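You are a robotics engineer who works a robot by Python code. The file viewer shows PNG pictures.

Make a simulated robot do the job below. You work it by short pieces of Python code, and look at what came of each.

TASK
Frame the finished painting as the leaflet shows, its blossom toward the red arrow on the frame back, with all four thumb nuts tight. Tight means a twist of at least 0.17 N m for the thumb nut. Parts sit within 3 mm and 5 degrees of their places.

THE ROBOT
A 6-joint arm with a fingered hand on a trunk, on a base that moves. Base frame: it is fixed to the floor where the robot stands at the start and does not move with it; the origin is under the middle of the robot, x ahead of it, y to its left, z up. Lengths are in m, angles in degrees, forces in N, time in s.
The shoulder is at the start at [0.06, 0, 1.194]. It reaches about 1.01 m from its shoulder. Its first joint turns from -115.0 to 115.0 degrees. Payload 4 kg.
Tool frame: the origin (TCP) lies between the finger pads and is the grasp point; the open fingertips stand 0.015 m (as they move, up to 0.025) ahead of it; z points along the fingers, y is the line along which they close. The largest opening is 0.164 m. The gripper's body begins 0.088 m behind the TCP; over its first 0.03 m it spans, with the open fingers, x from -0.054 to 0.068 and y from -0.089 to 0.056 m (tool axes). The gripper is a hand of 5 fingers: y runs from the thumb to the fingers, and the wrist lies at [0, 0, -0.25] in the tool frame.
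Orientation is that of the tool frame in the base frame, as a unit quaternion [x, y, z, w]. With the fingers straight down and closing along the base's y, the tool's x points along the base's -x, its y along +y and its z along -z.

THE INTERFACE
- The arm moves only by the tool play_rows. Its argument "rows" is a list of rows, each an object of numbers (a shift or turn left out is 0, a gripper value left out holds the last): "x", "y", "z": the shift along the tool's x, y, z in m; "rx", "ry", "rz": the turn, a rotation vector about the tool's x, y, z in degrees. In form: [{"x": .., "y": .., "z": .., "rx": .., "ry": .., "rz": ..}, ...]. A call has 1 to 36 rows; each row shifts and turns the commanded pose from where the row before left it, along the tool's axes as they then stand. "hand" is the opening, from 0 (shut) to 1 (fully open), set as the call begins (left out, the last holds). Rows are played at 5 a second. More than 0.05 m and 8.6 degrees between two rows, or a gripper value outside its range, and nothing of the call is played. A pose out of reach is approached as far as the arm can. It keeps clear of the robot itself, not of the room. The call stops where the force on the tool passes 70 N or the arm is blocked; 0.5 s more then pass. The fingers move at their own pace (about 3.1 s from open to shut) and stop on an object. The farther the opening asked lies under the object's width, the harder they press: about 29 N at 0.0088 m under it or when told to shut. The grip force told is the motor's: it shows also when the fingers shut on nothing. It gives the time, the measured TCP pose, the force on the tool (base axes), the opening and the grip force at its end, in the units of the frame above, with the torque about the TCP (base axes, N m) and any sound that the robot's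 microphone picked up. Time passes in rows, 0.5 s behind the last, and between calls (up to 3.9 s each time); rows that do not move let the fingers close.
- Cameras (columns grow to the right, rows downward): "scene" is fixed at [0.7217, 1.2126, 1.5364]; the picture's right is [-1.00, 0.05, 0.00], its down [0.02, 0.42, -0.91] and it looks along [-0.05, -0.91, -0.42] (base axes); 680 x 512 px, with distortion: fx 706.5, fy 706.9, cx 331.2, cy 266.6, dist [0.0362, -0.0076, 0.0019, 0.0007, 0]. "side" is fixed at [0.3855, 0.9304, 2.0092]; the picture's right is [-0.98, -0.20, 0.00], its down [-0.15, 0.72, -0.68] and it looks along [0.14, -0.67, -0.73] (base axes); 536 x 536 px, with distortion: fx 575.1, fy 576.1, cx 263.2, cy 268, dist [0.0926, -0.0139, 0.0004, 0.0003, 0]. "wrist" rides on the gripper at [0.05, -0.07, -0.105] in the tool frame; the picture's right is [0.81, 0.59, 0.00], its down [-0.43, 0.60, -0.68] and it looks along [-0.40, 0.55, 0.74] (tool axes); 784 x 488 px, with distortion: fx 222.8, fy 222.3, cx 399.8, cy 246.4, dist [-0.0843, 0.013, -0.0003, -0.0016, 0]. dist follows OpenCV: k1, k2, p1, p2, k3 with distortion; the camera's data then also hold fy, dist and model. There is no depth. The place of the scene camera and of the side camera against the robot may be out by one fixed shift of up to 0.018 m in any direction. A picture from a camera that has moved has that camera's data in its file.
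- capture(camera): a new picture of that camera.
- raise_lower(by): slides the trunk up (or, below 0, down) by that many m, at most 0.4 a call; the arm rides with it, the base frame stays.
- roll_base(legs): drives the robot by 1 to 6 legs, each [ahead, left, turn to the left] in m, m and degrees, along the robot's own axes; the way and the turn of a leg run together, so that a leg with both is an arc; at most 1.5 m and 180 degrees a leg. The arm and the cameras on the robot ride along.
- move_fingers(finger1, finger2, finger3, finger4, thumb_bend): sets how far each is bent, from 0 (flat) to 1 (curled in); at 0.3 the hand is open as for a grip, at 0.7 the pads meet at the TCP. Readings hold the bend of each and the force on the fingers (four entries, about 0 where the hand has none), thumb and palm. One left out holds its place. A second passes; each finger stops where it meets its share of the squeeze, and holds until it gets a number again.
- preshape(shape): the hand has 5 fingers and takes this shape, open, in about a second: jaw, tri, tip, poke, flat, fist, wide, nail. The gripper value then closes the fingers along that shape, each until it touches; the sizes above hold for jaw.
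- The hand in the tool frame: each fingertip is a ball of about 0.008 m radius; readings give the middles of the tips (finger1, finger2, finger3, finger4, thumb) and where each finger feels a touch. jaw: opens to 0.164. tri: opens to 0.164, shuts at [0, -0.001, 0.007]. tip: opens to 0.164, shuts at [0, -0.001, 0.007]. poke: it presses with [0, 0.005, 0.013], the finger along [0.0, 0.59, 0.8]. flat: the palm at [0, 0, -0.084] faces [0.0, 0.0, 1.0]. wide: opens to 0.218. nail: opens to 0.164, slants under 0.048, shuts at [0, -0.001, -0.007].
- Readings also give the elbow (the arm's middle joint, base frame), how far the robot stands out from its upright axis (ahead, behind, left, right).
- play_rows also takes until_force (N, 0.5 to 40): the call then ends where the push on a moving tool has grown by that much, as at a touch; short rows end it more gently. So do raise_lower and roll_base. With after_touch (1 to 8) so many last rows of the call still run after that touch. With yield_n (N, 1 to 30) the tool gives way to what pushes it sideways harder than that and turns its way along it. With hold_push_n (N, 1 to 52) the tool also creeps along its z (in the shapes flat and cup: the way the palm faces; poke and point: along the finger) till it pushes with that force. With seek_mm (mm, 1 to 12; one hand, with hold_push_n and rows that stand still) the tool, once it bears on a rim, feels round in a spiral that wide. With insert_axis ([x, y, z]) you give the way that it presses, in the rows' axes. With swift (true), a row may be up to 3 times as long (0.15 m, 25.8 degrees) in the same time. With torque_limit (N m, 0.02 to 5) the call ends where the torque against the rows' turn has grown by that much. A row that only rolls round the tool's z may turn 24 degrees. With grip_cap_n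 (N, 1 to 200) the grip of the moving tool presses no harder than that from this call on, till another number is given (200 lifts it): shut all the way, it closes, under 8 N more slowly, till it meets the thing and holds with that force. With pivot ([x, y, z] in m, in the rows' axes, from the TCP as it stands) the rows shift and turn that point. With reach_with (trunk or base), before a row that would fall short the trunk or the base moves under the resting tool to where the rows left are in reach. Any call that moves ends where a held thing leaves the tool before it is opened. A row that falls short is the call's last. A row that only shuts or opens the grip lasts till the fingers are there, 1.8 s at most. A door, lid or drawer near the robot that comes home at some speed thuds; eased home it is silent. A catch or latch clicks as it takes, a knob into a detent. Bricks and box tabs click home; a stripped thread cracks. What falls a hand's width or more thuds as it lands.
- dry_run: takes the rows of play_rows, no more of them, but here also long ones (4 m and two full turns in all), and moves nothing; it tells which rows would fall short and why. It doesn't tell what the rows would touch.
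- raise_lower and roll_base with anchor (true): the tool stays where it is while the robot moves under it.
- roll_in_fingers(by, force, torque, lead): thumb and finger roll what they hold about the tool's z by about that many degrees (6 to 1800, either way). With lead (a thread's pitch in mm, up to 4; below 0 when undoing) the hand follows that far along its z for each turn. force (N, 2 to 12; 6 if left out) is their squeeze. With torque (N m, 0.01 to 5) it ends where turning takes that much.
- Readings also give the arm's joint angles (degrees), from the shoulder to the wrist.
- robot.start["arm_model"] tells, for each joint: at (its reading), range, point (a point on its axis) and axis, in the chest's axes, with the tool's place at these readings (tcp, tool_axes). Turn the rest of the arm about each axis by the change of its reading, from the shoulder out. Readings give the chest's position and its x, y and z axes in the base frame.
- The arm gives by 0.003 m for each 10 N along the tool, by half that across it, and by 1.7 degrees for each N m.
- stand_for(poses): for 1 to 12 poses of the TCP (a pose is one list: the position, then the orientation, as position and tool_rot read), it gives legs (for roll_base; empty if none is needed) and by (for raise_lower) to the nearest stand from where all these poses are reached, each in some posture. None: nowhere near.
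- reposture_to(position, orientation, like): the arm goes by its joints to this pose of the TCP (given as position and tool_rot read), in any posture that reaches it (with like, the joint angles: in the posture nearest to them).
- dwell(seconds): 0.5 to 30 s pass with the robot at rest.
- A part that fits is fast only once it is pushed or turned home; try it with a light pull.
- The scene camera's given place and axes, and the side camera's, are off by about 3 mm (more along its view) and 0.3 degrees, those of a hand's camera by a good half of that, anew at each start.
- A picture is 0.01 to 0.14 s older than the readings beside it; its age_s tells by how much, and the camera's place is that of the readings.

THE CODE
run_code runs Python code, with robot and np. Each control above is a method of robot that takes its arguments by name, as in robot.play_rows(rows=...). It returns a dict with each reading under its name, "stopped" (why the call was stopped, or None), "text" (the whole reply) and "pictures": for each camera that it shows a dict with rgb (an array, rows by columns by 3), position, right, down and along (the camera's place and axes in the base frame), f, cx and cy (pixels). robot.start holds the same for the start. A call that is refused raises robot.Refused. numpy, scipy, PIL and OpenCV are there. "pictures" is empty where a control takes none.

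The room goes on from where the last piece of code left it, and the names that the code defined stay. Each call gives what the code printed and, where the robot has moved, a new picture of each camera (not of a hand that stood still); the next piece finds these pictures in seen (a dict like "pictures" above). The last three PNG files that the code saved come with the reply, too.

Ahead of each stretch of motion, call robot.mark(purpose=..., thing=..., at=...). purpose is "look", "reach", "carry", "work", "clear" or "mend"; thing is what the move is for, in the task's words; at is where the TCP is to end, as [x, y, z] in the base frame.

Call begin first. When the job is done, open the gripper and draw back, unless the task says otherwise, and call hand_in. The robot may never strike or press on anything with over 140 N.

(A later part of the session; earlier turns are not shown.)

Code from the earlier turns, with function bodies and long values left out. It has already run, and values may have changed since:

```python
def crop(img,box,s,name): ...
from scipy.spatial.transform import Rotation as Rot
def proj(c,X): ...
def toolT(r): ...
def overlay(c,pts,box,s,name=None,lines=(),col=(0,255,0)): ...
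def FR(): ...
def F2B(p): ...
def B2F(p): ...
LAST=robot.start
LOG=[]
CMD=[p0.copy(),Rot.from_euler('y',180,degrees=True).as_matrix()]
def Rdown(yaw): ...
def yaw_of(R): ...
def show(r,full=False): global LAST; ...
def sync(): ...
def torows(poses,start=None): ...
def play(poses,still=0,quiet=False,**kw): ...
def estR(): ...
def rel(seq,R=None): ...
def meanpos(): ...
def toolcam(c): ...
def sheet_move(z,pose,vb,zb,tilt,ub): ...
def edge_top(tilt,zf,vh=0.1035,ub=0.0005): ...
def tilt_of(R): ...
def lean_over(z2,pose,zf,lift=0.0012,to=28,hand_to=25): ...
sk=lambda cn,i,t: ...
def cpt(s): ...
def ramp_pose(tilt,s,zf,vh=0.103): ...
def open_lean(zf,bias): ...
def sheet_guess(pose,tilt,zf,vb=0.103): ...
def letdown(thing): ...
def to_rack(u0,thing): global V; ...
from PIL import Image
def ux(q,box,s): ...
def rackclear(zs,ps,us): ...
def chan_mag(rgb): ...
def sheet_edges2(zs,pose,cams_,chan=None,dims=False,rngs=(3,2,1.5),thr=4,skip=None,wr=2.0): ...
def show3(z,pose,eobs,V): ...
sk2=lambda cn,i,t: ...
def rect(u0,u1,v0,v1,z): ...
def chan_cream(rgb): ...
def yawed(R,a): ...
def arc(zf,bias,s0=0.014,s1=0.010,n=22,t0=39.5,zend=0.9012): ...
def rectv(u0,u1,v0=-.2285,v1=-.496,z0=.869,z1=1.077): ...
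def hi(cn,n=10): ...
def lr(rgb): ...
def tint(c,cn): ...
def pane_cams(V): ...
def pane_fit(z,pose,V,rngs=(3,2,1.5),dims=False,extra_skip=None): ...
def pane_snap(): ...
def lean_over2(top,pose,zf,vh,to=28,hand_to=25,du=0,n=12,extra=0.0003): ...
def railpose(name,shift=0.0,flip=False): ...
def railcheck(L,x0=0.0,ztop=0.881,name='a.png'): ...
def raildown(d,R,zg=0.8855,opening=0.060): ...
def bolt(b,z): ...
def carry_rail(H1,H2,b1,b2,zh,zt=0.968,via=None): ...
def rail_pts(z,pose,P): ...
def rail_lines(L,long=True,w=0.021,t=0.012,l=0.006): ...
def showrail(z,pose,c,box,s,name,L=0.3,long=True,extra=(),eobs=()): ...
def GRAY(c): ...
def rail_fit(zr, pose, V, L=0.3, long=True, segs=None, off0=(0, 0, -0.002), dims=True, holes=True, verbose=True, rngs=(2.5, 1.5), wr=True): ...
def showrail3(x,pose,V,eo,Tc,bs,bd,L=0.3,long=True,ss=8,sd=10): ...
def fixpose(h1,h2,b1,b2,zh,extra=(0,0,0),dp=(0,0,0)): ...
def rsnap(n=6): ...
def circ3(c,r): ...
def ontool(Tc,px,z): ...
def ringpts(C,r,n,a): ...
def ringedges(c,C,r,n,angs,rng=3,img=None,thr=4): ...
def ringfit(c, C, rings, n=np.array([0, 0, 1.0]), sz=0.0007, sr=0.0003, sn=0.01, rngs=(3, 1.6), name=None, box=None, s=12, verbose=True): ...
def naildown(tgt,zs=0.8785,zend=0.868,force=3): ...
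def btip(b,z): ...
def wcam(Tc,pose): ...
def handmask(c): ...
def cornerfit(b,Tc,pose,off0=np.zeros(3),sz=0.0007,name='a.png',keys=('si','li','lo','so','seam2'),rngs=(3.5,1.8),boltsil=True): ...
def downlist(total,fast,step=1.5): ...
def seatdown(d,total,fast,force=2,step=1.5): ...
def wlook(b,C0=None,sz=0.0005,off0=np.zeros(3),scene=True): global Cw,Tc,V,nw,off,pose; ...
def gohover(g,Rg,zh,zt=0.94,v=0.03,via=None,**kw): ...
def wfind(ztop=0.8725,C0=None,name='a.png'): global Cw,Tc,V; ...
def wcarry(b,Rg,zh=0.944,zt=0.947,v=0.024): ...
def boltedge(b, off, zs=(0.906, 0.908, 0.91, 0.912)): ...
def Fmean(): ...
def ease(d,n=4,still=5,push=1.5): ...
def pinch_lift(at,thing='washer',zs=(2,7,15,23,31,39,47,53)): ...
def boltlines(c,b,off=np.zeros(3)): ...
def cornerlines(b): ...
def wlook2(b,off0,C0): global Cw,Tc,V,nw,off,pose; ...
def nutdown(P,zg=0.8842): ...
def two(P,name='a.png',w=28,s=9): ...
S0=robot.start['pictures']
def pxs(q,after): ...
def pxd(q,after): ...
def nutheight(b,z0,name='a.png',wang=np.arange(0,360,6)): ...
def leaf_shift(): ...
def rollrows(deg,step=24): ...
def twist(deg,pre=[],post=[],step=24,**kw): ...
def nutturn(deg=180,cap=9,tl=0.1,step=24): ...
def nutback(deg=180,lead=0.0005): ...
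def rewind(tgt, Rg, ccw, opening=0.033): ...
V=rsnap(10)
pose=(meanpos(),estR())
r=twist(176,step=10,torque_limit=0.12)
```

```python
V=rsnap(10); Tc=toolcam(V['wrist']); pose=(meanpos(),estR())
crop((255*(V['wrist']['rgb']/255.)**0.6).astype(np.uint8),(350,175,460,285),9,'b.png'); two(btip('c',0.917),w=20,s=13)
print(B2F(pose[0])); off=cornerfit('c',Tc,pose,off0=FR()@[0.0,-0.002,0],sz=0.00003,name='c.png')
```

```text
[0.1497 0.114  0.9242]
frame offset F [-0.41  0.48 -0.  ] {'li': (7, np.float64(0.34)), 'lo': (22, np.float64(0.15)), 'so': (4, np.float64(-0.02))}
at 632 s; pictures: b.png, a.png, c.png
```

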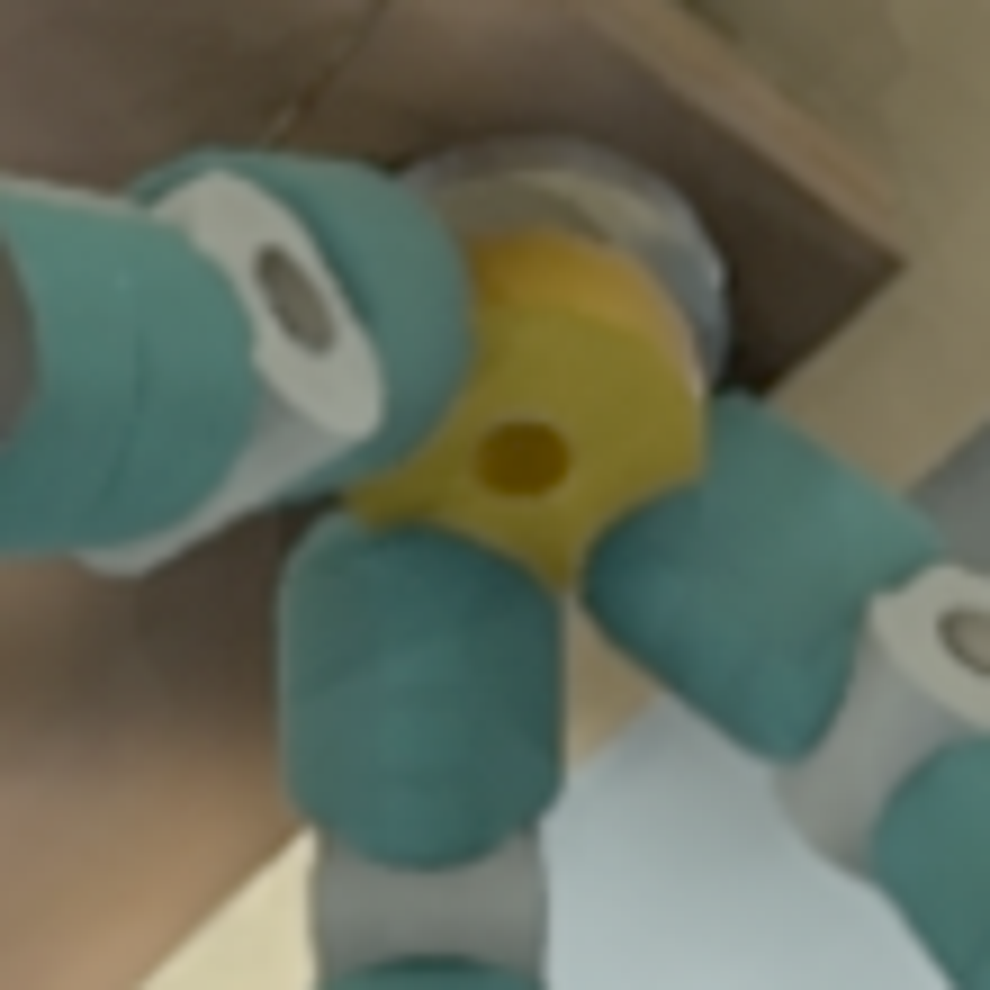

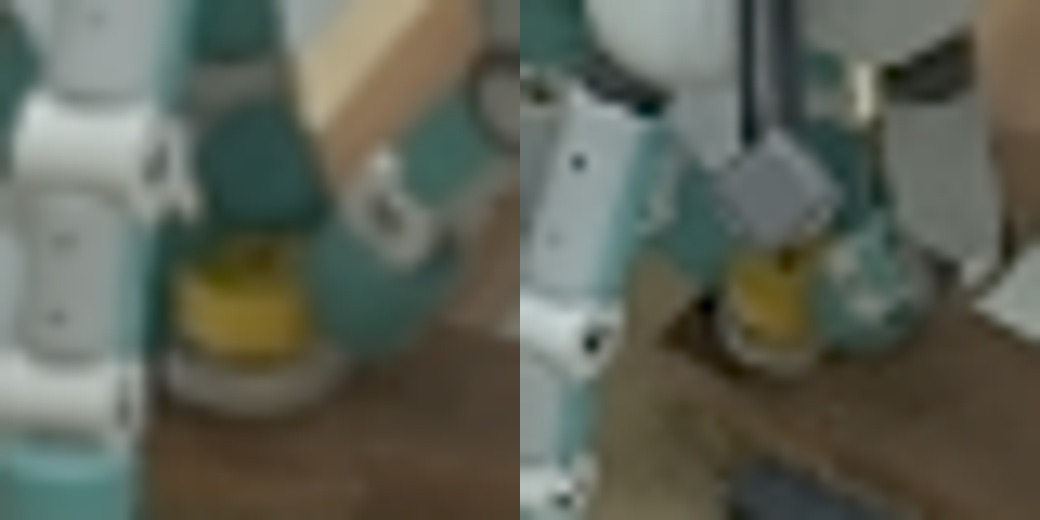

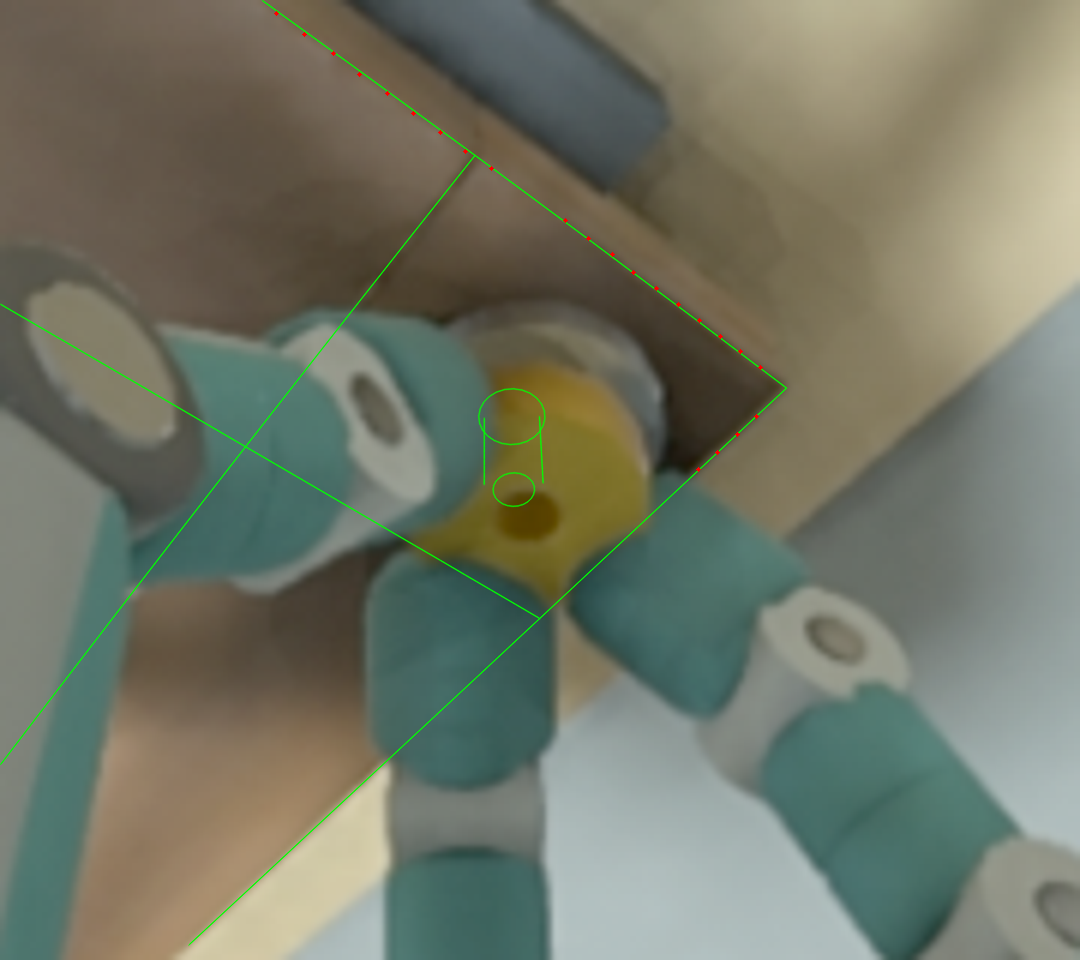

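```python
c=hi('scene',30)
def view(c,P,rings,w=14,s=32):
    q=proj(c,P); box=(int(q[0]-w),int(q[1]-w),int(q[0]+w),int(q[1]+w))
    g=dict(c); g['rgb']=(255*(c['rgb']/255.)**0.6).astype(np.uint8)
    ls=[ringpts(np.r_[P[:2],z],r_,np.array([0,0,1.]),np.linspace(0,2*np.pi,49)) for z,r_ in rings]
    a=np.array(Image.fromarray(g['rgb']).crop(box).resize((2*w*s,2*w*s),Image.LANCZOS))
    b=overlay(g,[],box,s,None,lines=ls)
    return np.hstack([a,b])
Image.fromarray(view(c,btip('c',0.913),[(0.9035,0.01415),(0.907,0.01415),(0.9115,0.0123),(0.9205,0.0123)])).save('a.png')
Pn=F2B([-0.0709,0.1794,0.875])
Image.fromarray(view(c,Pn,[(0.869,0.007),(0.8715,0.0123),(0.8805,0.0123)])).save('b.png')
Image.fromarray(view(c,btip('d',0.910),[(0.9035,0.01415),(0.907,0.01415),(0.9166,0.002)])).save('c.png')
```

```text
at 632 s; pictures: a.png, b.png, c.png
```

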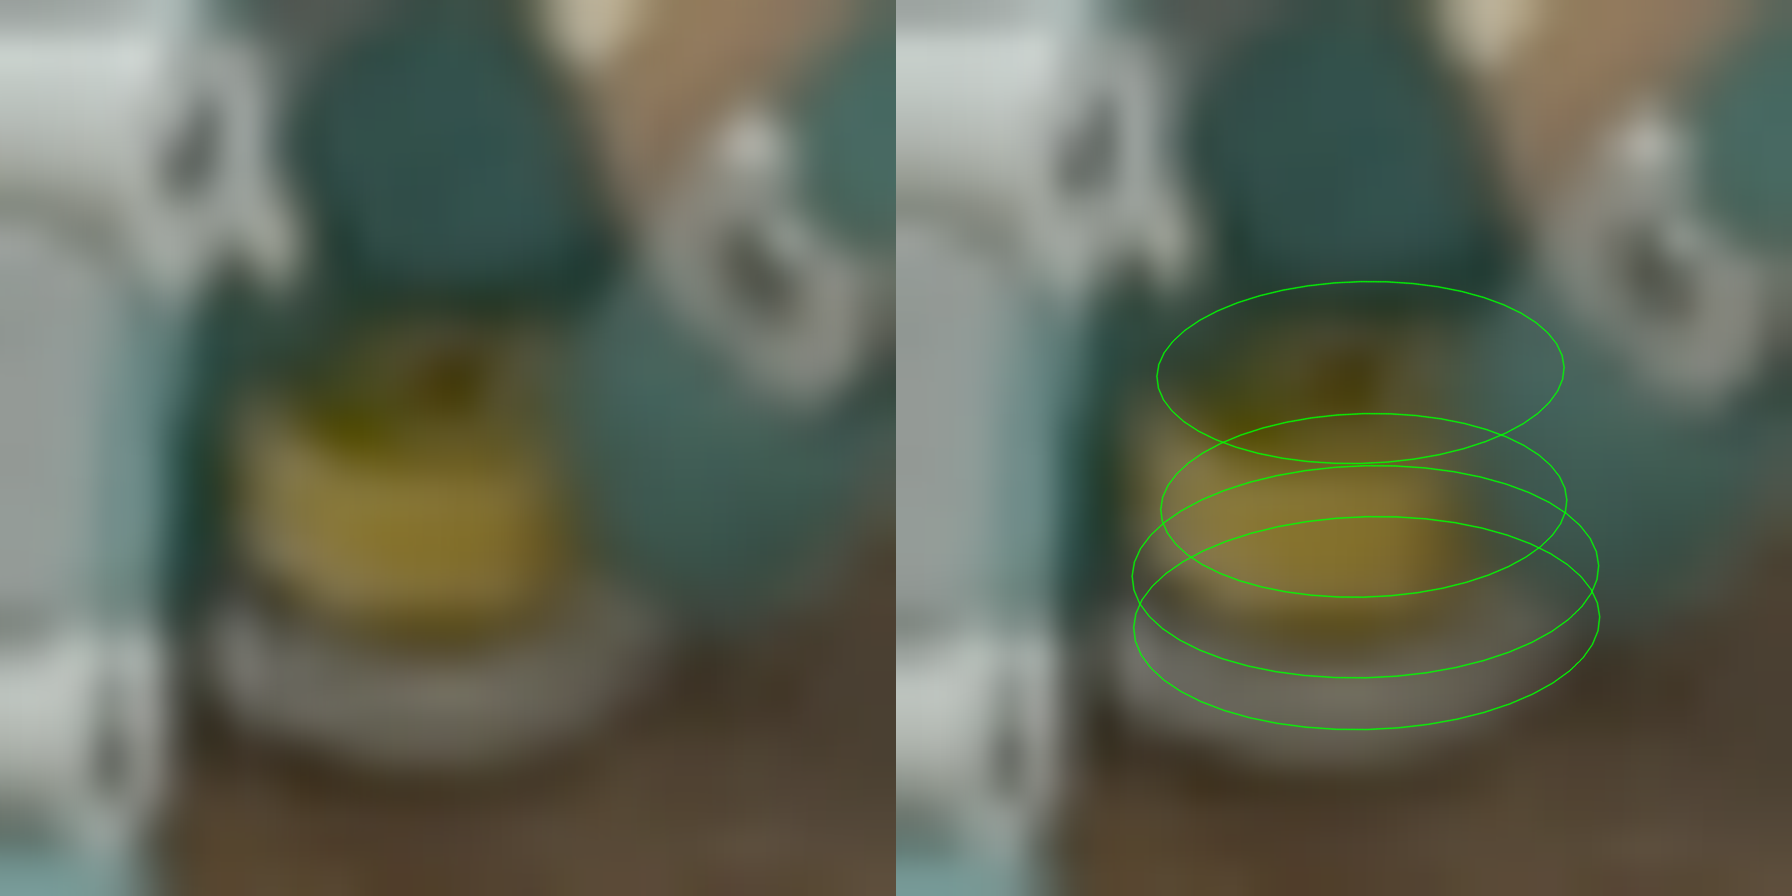

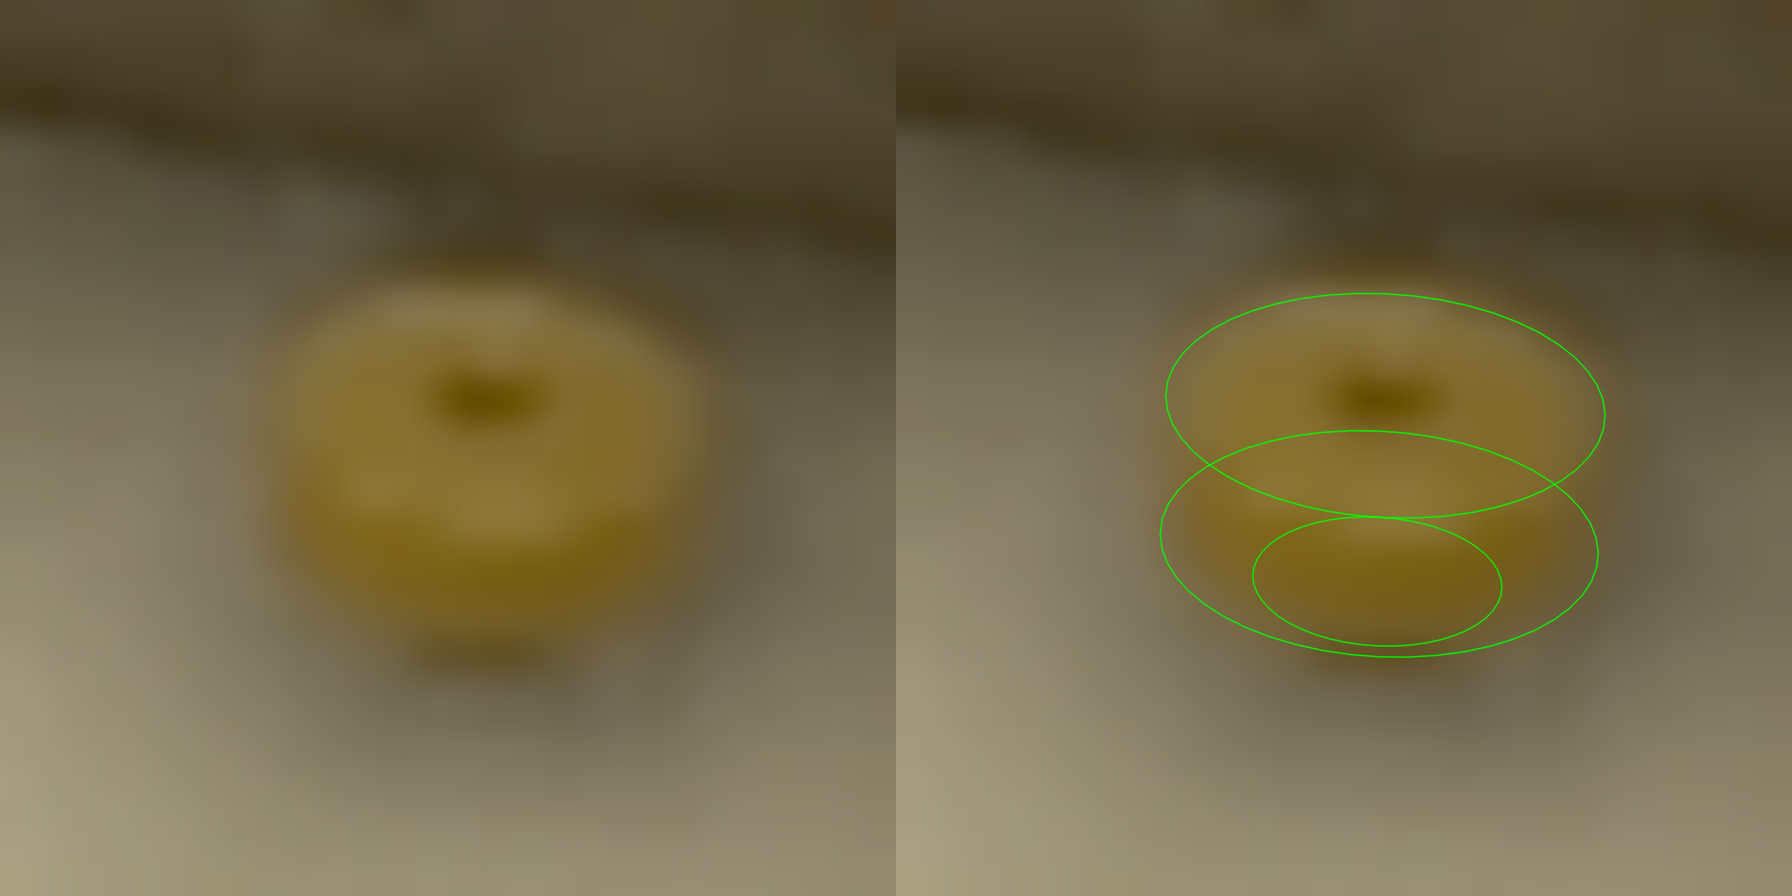

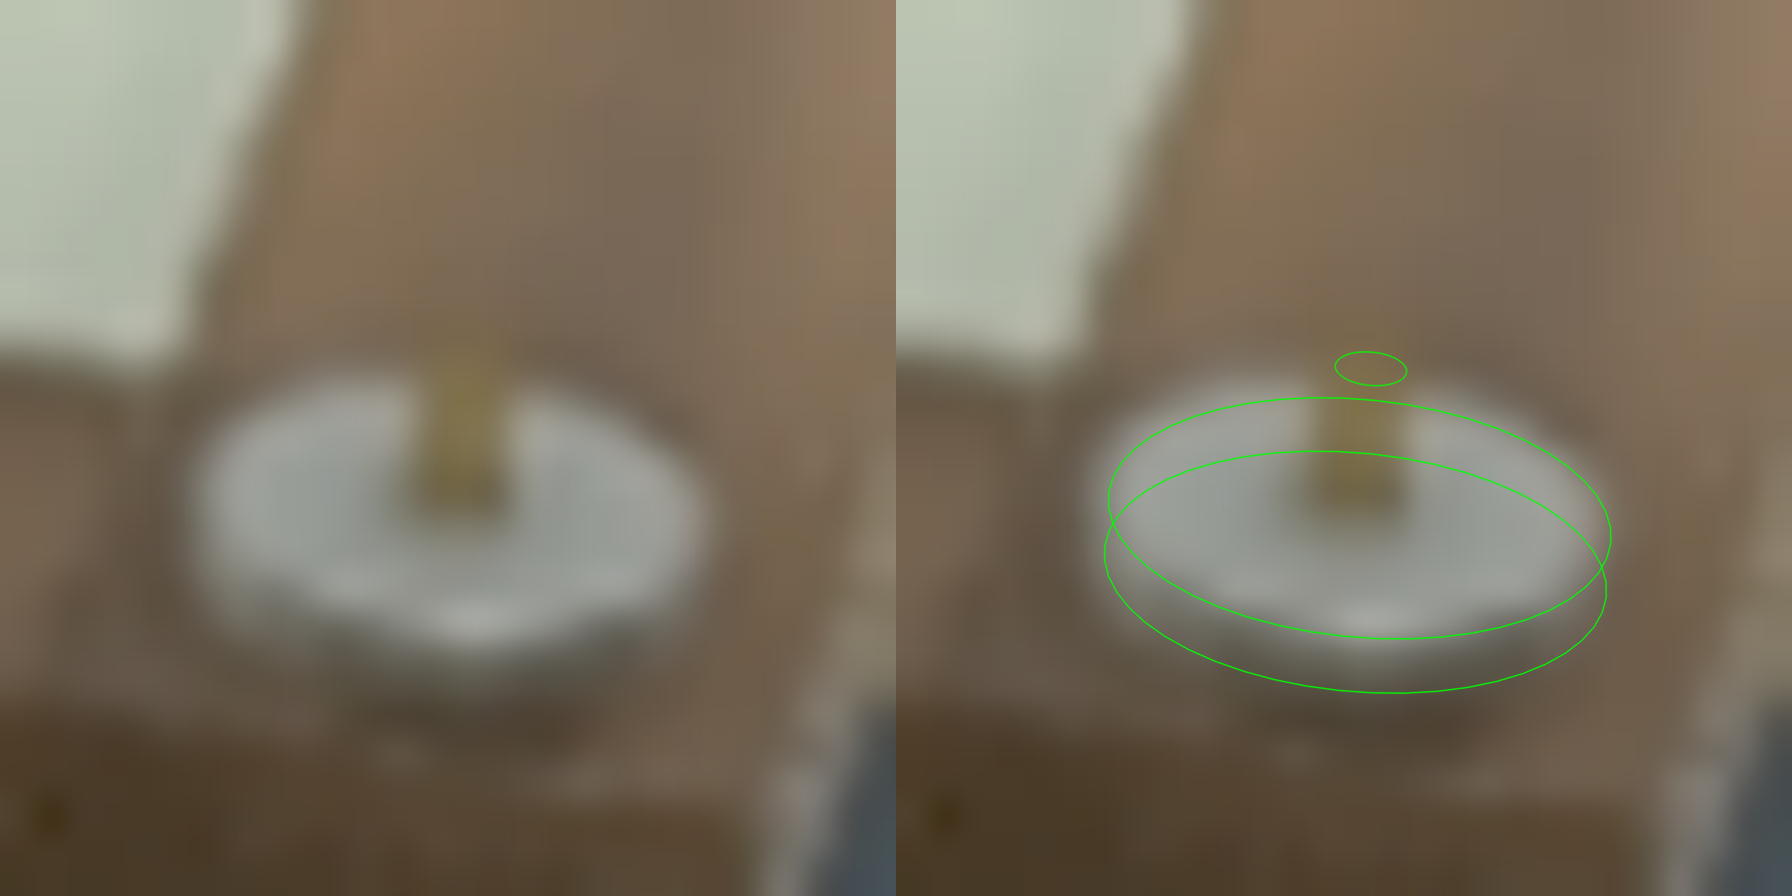

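```python
r=robot.play_rows(rows=[{}],hand=0.037/0.164); sync(); show(r)
CMD[0]=meanpos(); CMD[1]=estR()
tgt=F2B([0.1505,0.1170,0.9228]); Rg=Rdown(130)
ccw=130-yaw_of(CMD[1])
R1=Rg@Rot.from_euler('z',np.radians(ccw-5)).as_matrix()
rows=torows([(tgt,R1)])+rollrows(-(ccw-5)); print(rows[0])
r=robot.play_rows(rows=rows); CMD[0],CMD[1]=tgt.copy(),Rg.copy(); show(r)
V=rsnap(10); Tc=toolcam(V['wrist']); pose=(meanpos(),estR())
P,ax=nutheight('c',0.9205,name='b.png'); leaf_shift()
```

```text
t 633.3 stop None | F-frame [149.7 114.5 924.4] yaw -16.26 z [ 0.0016 -0.0042 -1.    ] | err [ 0.5  1.4 -0.1] [-0.    0.    0.26] 
   f [0.3 0.3 0.5] tq [ 0.007 -0.019  0.03 ] w 0.0376 g 0.1 ff [0.0, 0.1, 0.0, 0.1, 0.0, 0.0] q [30.7, 66.6, 0.0, 69.1, -0.2, 44.1, 6.5]
   > mean force: [-1.23, -1.73, 1.18]
   > joints allow a turn about the tool's z of: [160.0, -180.0]
{'x': 0.002095, 'y': -0.001001, 'z': 0.001584, 'rx': 0.118214, 'ry': 0.18187, 'rz': -5.000188}
t 635.4 stop None | F-frame [149.8 117.4 921.8] yaw 130.10 z [-0.0045 -0.0003 -1.    ] | err [-0.7  0.4 -1. ] [-0.02  0.26  0.1 ] 
   f [-0.2 -0.7 -0.3] tq [0.032 0.001 0.   ] w 0.0376 g 0.0 ff [0.0, 0.1, 0.1, 0.0, 0.0, 0.1] q [30.5, 67.0, 0.0, 68.7, -0.2, 44.4, -139.8]
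   > joints allow a turn about the tool's z of: [310.0, -30.0]
frame offset F [-0.01 -1.92 -0.  ] {'si': (7, np.float64(0.03)), 'li': (14, np.float64(0.05)), 'so': (13, np.float64(0.15)), 'seam2': (2, np.float64(-0.85))}
nut top by size [150.66 116.77 922.34] by axis [150.58 117.72 921.2 ] axis [150.09 117.68] TCP [150.77 117.4  921.89]
leaflet shift u,v mm [-1.5 29.6] turn -1.34 res 0.1
at 635 s; pictures: scene, wrist, side, b.png
```

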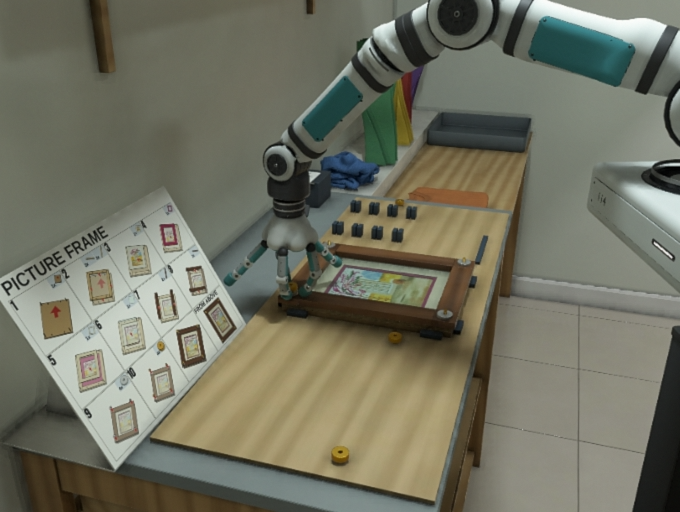

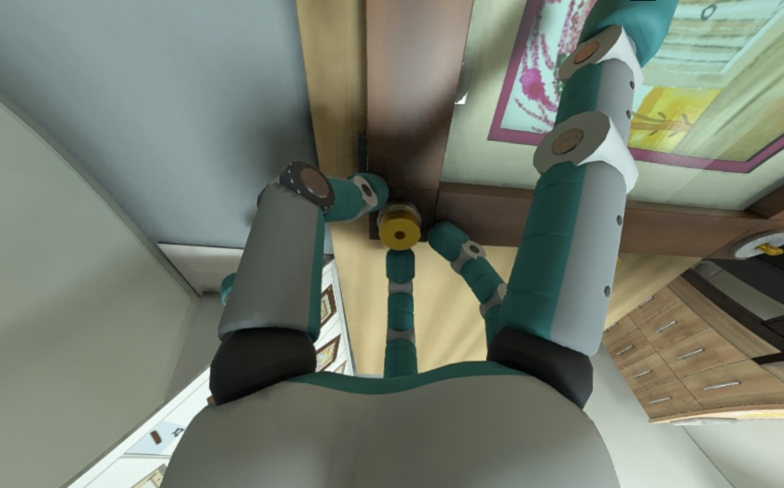

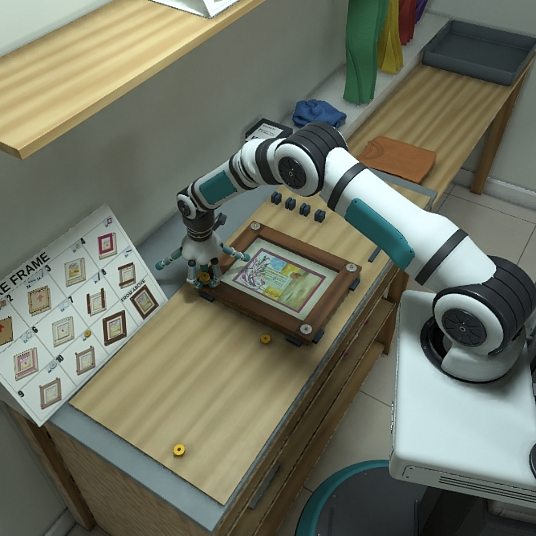

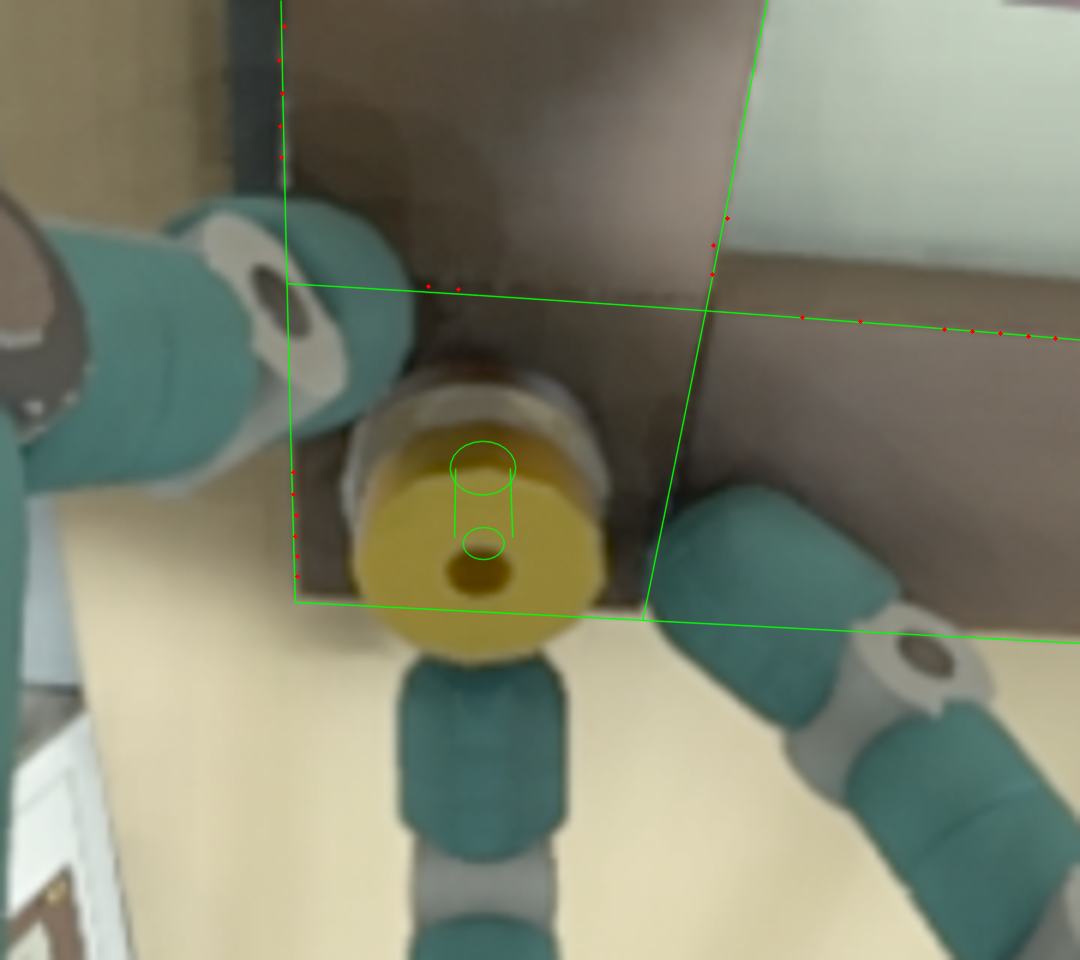

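```python
V['scene']=hi('scene',20); V['side']=hi('side',20)
def tile(c,P,rings,w=13,s=17,img=None):
    q=proj(c,P); box=(int(q[0]-w),int(q[1]-w),int(q[0]+w),int(q[1]+w))
    g=dict(c); g['rgb']=(255*((c['rgb'] if img is None else img)/255.)**0.6).astype(np.uint8)
    ls=[ringpts(np.r_[P[:2],z],r_,np.array([0,0,1.]),np.linspace(0,2*np.pi,49)) for z,r_ in rings]
    return overlay(g,[],box,s,None,lines=ls)
rg=[(0.908,0.01415),(0.9166,0.002)]
rows_=[np.hstack([tile(V[k],btip(b,0.910),rg) for b in 'abcd']) for k in ('scene','side')]
Image.fromarray(np.vstack(rows_)).save('a.png')
rg0=[(0.9166,0.002),(0.876,0.003)]
rows_=[np.hstack([tile(V[k],btip(b,0.895),rg0,w=20,s=11,img=S0[k]['rgb']) for b in 'abcd']) for k in ('scene','side')]
Image.fromarray(np.vstack(rows_)).save('b.png')
crop((255*(V['scene']['rgb']/255.)**0.6).astype(np.uint8),(260,230,500,350),7,'c.png')
```

```text
at 635 s; pictures: a.png, b.png, c.png
```

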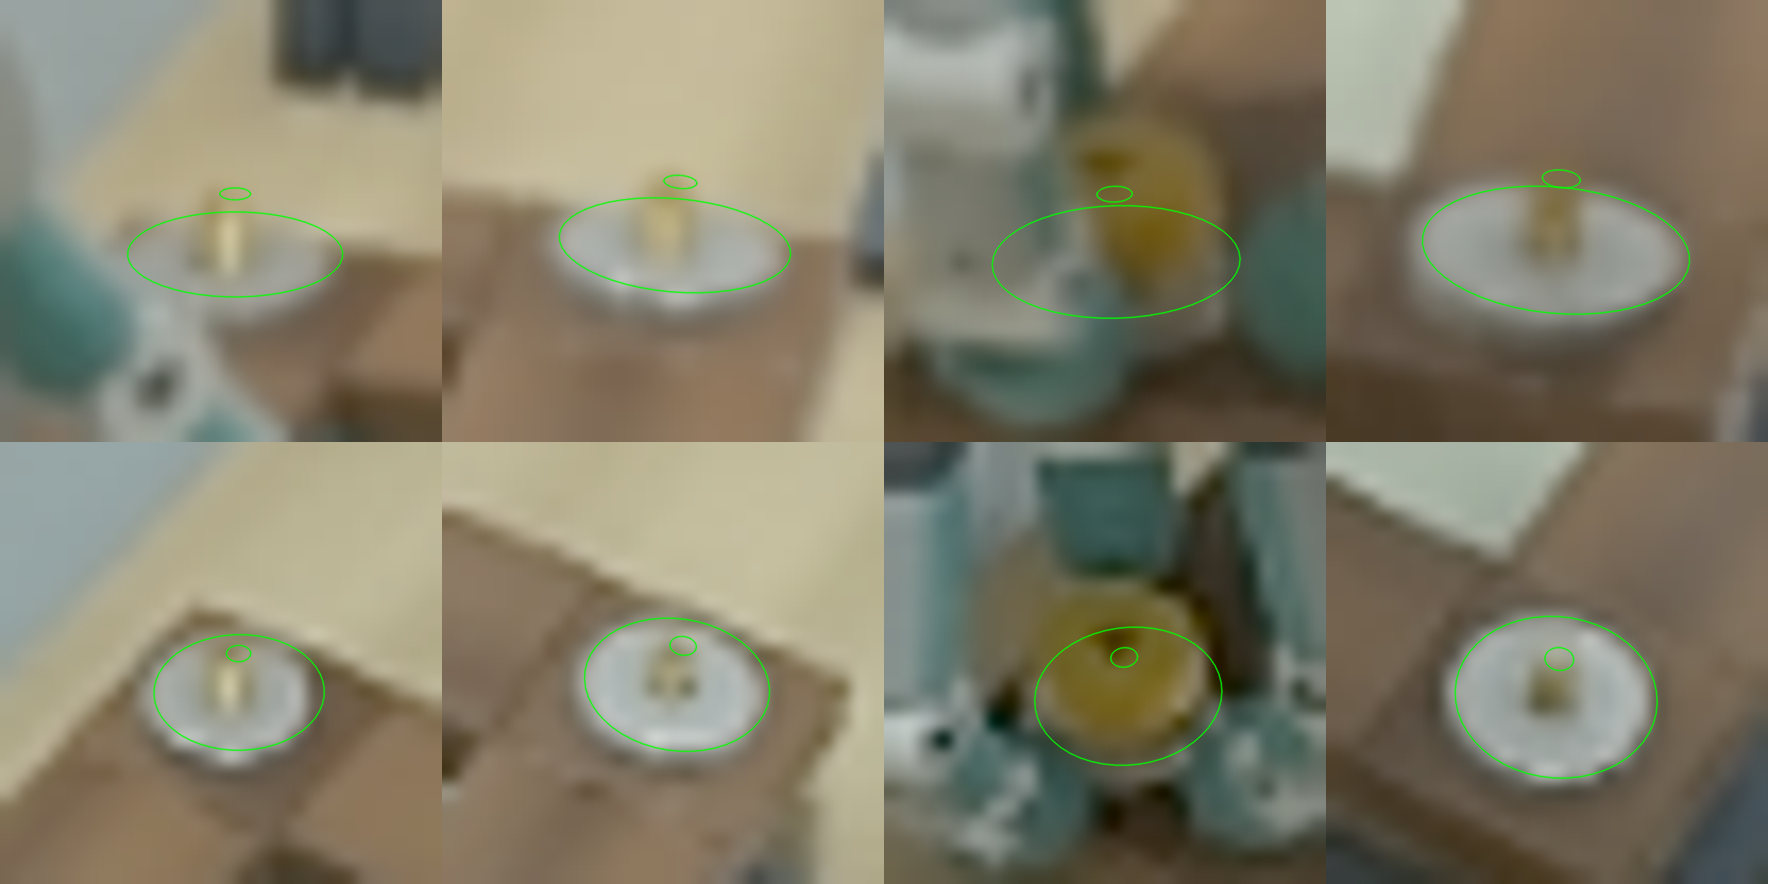

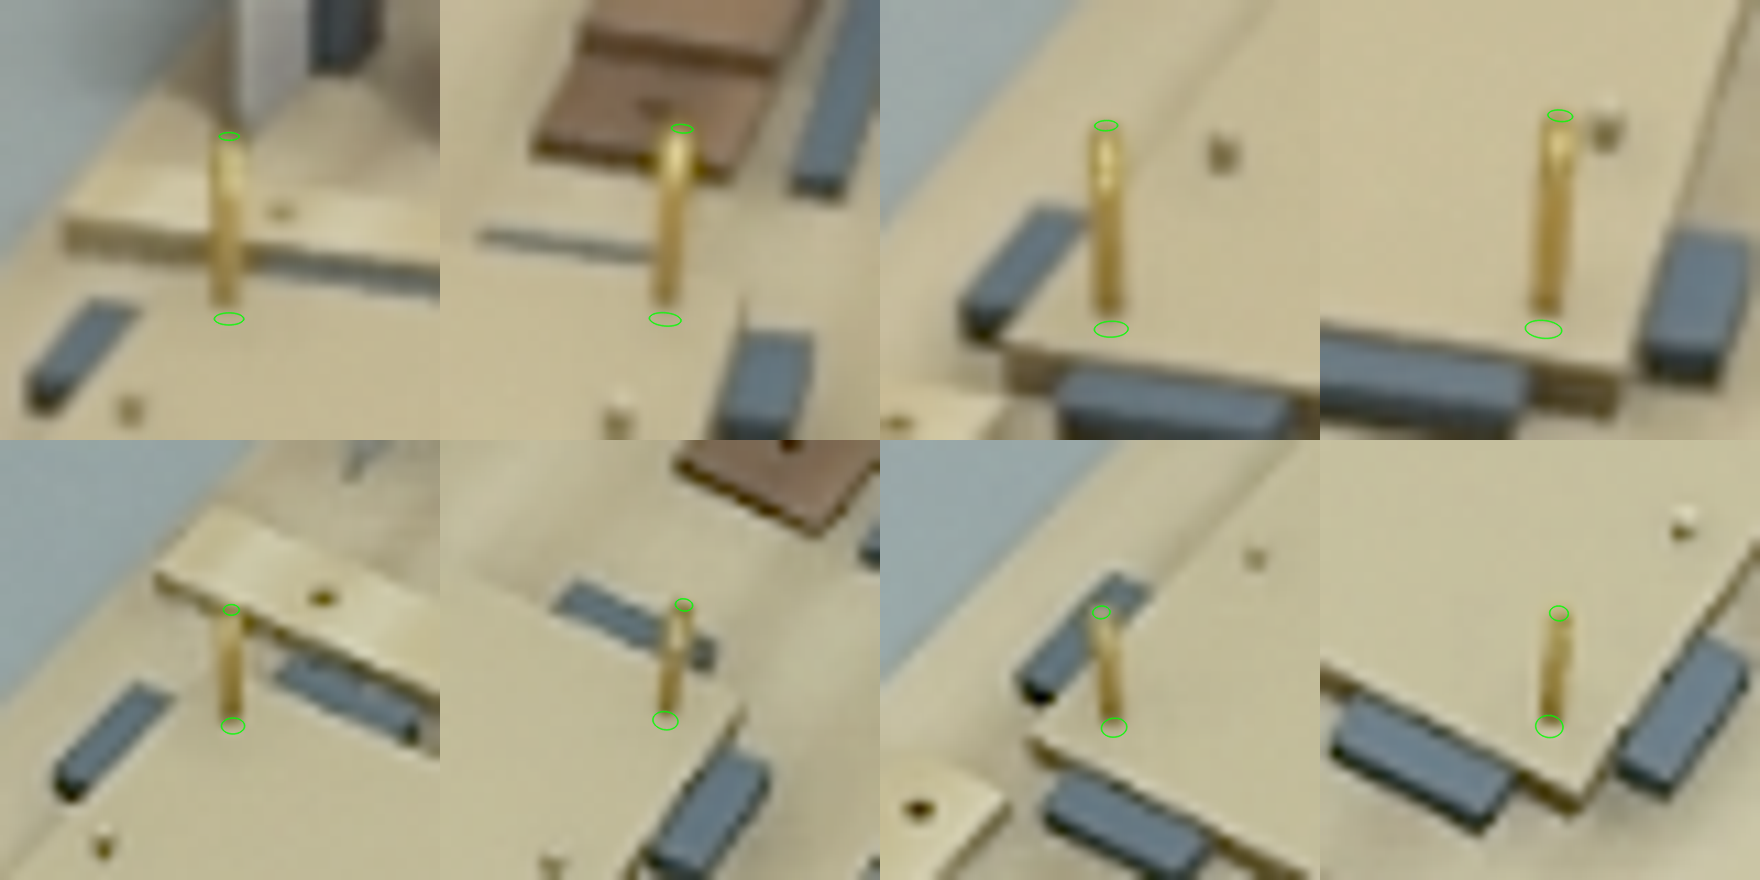

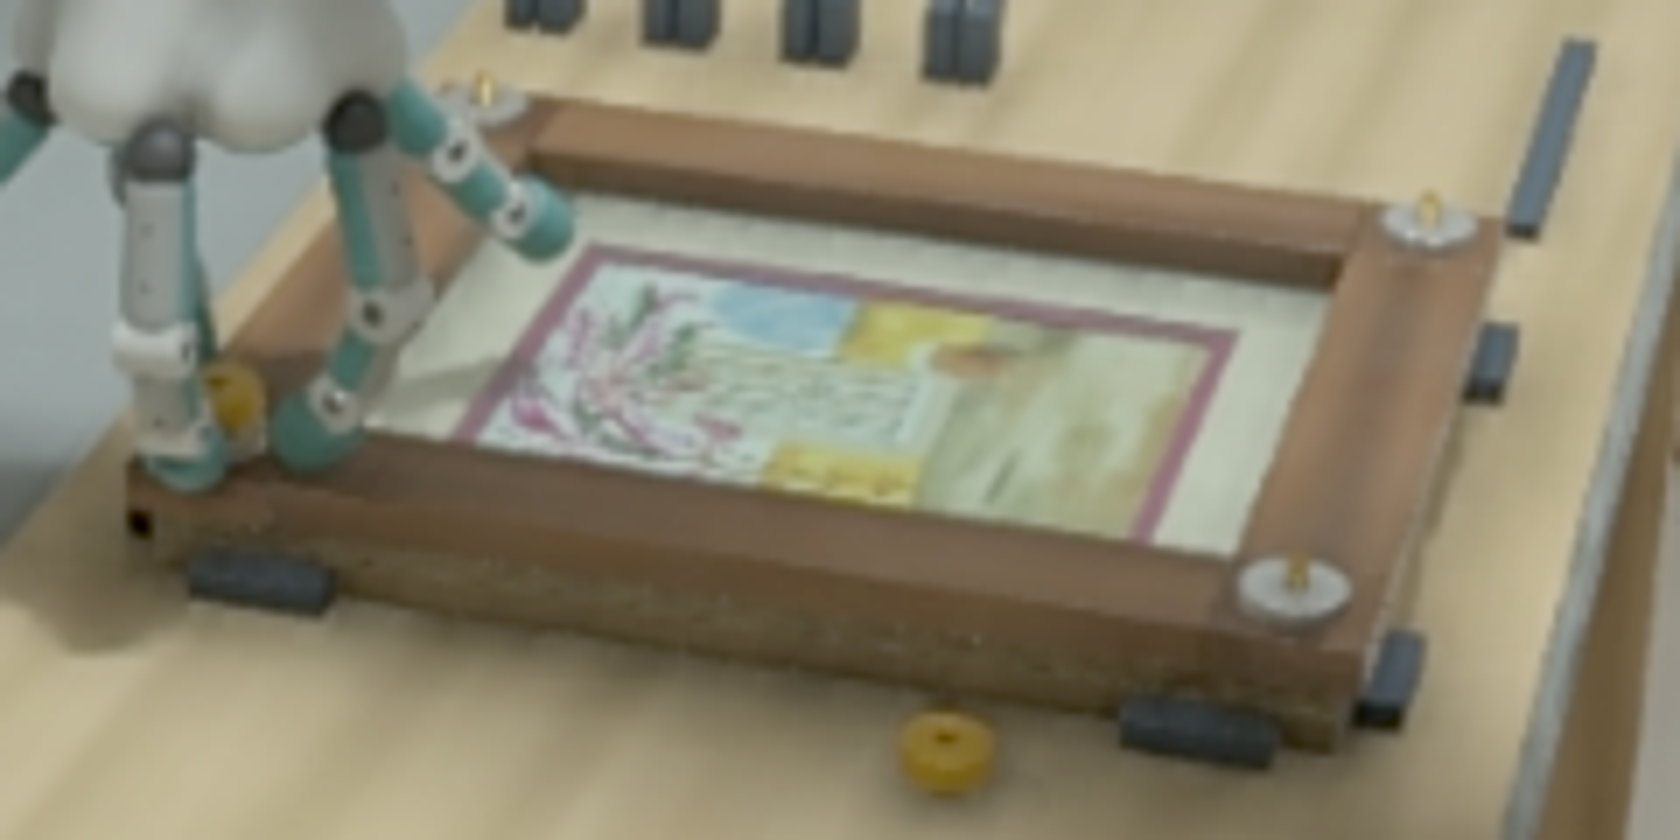

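```python
r=play(rel([(0,0.3,1.2)]))
r=robot.roll_in_fingers(by=900,force=6,torque=0.22,lead=0.7); show(r,full=True); CMD[0]=meanpos(); CMD[1]=estR()
V=rsnap(10); Tc=toolcam(V['wrist']); pose=(meanpos(),estR())
P,ax=nutheight('c',0.9200,name='b.png'); leaf_shift(); two(btip('c',0.917),w=20,s=13)
```

```text
t 635.9 stop None | F-frame [150.2 117.8 921.1] yaw 129.99 z [-0.0062 -0.0013 -1.    ] | err [-0.3  0.5 -2.9] [-0.08  0.35 -0.01] 
   f [-0.7  0.8  0.1] tq [0.002 0.022 0.04 ] w 0.0376 g 0.0 ff [0.0, 0.0, 0.1, 0.0, 0.0, 0.1] q [30.5, 66.9, 0.0, 68.8, -0.2, 44.4, -139.6]
   > joints allow a turn about the tool's z of: [310.0, -30.0]
t 660.9 stop the grip shut on nothing | F-frame [138.4 107.7 925.1] yaw -52.56 z [-0.0245 -0.0136 -0.9996] | err [-12.1  -9.6   1.1] [  2.14   1.26 177.43] 
   f [-1.9 -1.9 -0.1] tq [-0.04   0.049 -0.04 ] w 0.0024 g 5.6 ff [0.0, 0.1, 0.0, 0.0, 0.0, 0.0] q [31.1, 65.8, 0.0, 70.6, -1.6, 44.5, 43.2]
   > clock: 660.9
   > position: [0.7179, -0.0334, 0.9251]
   > tool_rot: [0.989, 0.145, -0.014, 0.0]
   > ft_force: [-2.4, -1.1, -0.1]
   > mean force: [-1.93, -3.0, 0.24]
   > ft_torque: [-0.02, 0.06, -0.04]
   > width: 0.0024
   > gripper_force: 5.6
   > shape: tip
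   > bend: [0.23, 0.69, 0.73, 0.27, 0.68]
   > finger forces: [0.0, 0.1, 0.0, 0.0, 0.0, 0.0]
   > fingertips: [[0.0932, -0.0301, 0.0041], [0.0025, 0.0089, 0.0073], [-0.0034, -0.0001, 0.0037], [-0.0895, -0.0292, 0.0053], [0.0, -0.0074, 0.0047]]
   > joint angles: [31.1, 65.8, 0.0, 70.6, -1.6, 44.5, 43.2]
   > elbow: [0.4601, 0.1299, 1.4439]
   > trunk travel left (down, up): [-0.862, 0.128]
   > robot x, y, heading: [0.1117, 0.2999, -0.1]
   > stands out: [0.7, 0.338, 0.308, 0.393]
   > chest position: [0.1147, 0.3013, 1.3333]
   > chest axes: [[1.0, -0.0007, -0.0017], [0.0007, 1.0, 0.0008], [0.0017, -0.0008, 1.0]]
   > fingers rolled: 198.0
   > strokes: 4
   > stopped: the grip shut on nothing
frame offset F [ 2.83 -0.37  0.  ] {'li': (3, np.float64(0.09)), 'lo': (24, np.float64(-0.03)), 'so': (12, np.float64(-0.09)), 'seam2': (1, np.float64(-1.01))}
nut top by size [140.5  106.45 919.67] by axis [140.45 119.18 935.12] axis [152.93 119.23] TCP [139.65 107.69 925.31]
leaflet shift u,v mm [-1.5 29.6] turn -1.34 res 0.1
at 661 s; pictures: scene, wrist, side, b.png, a.png
```

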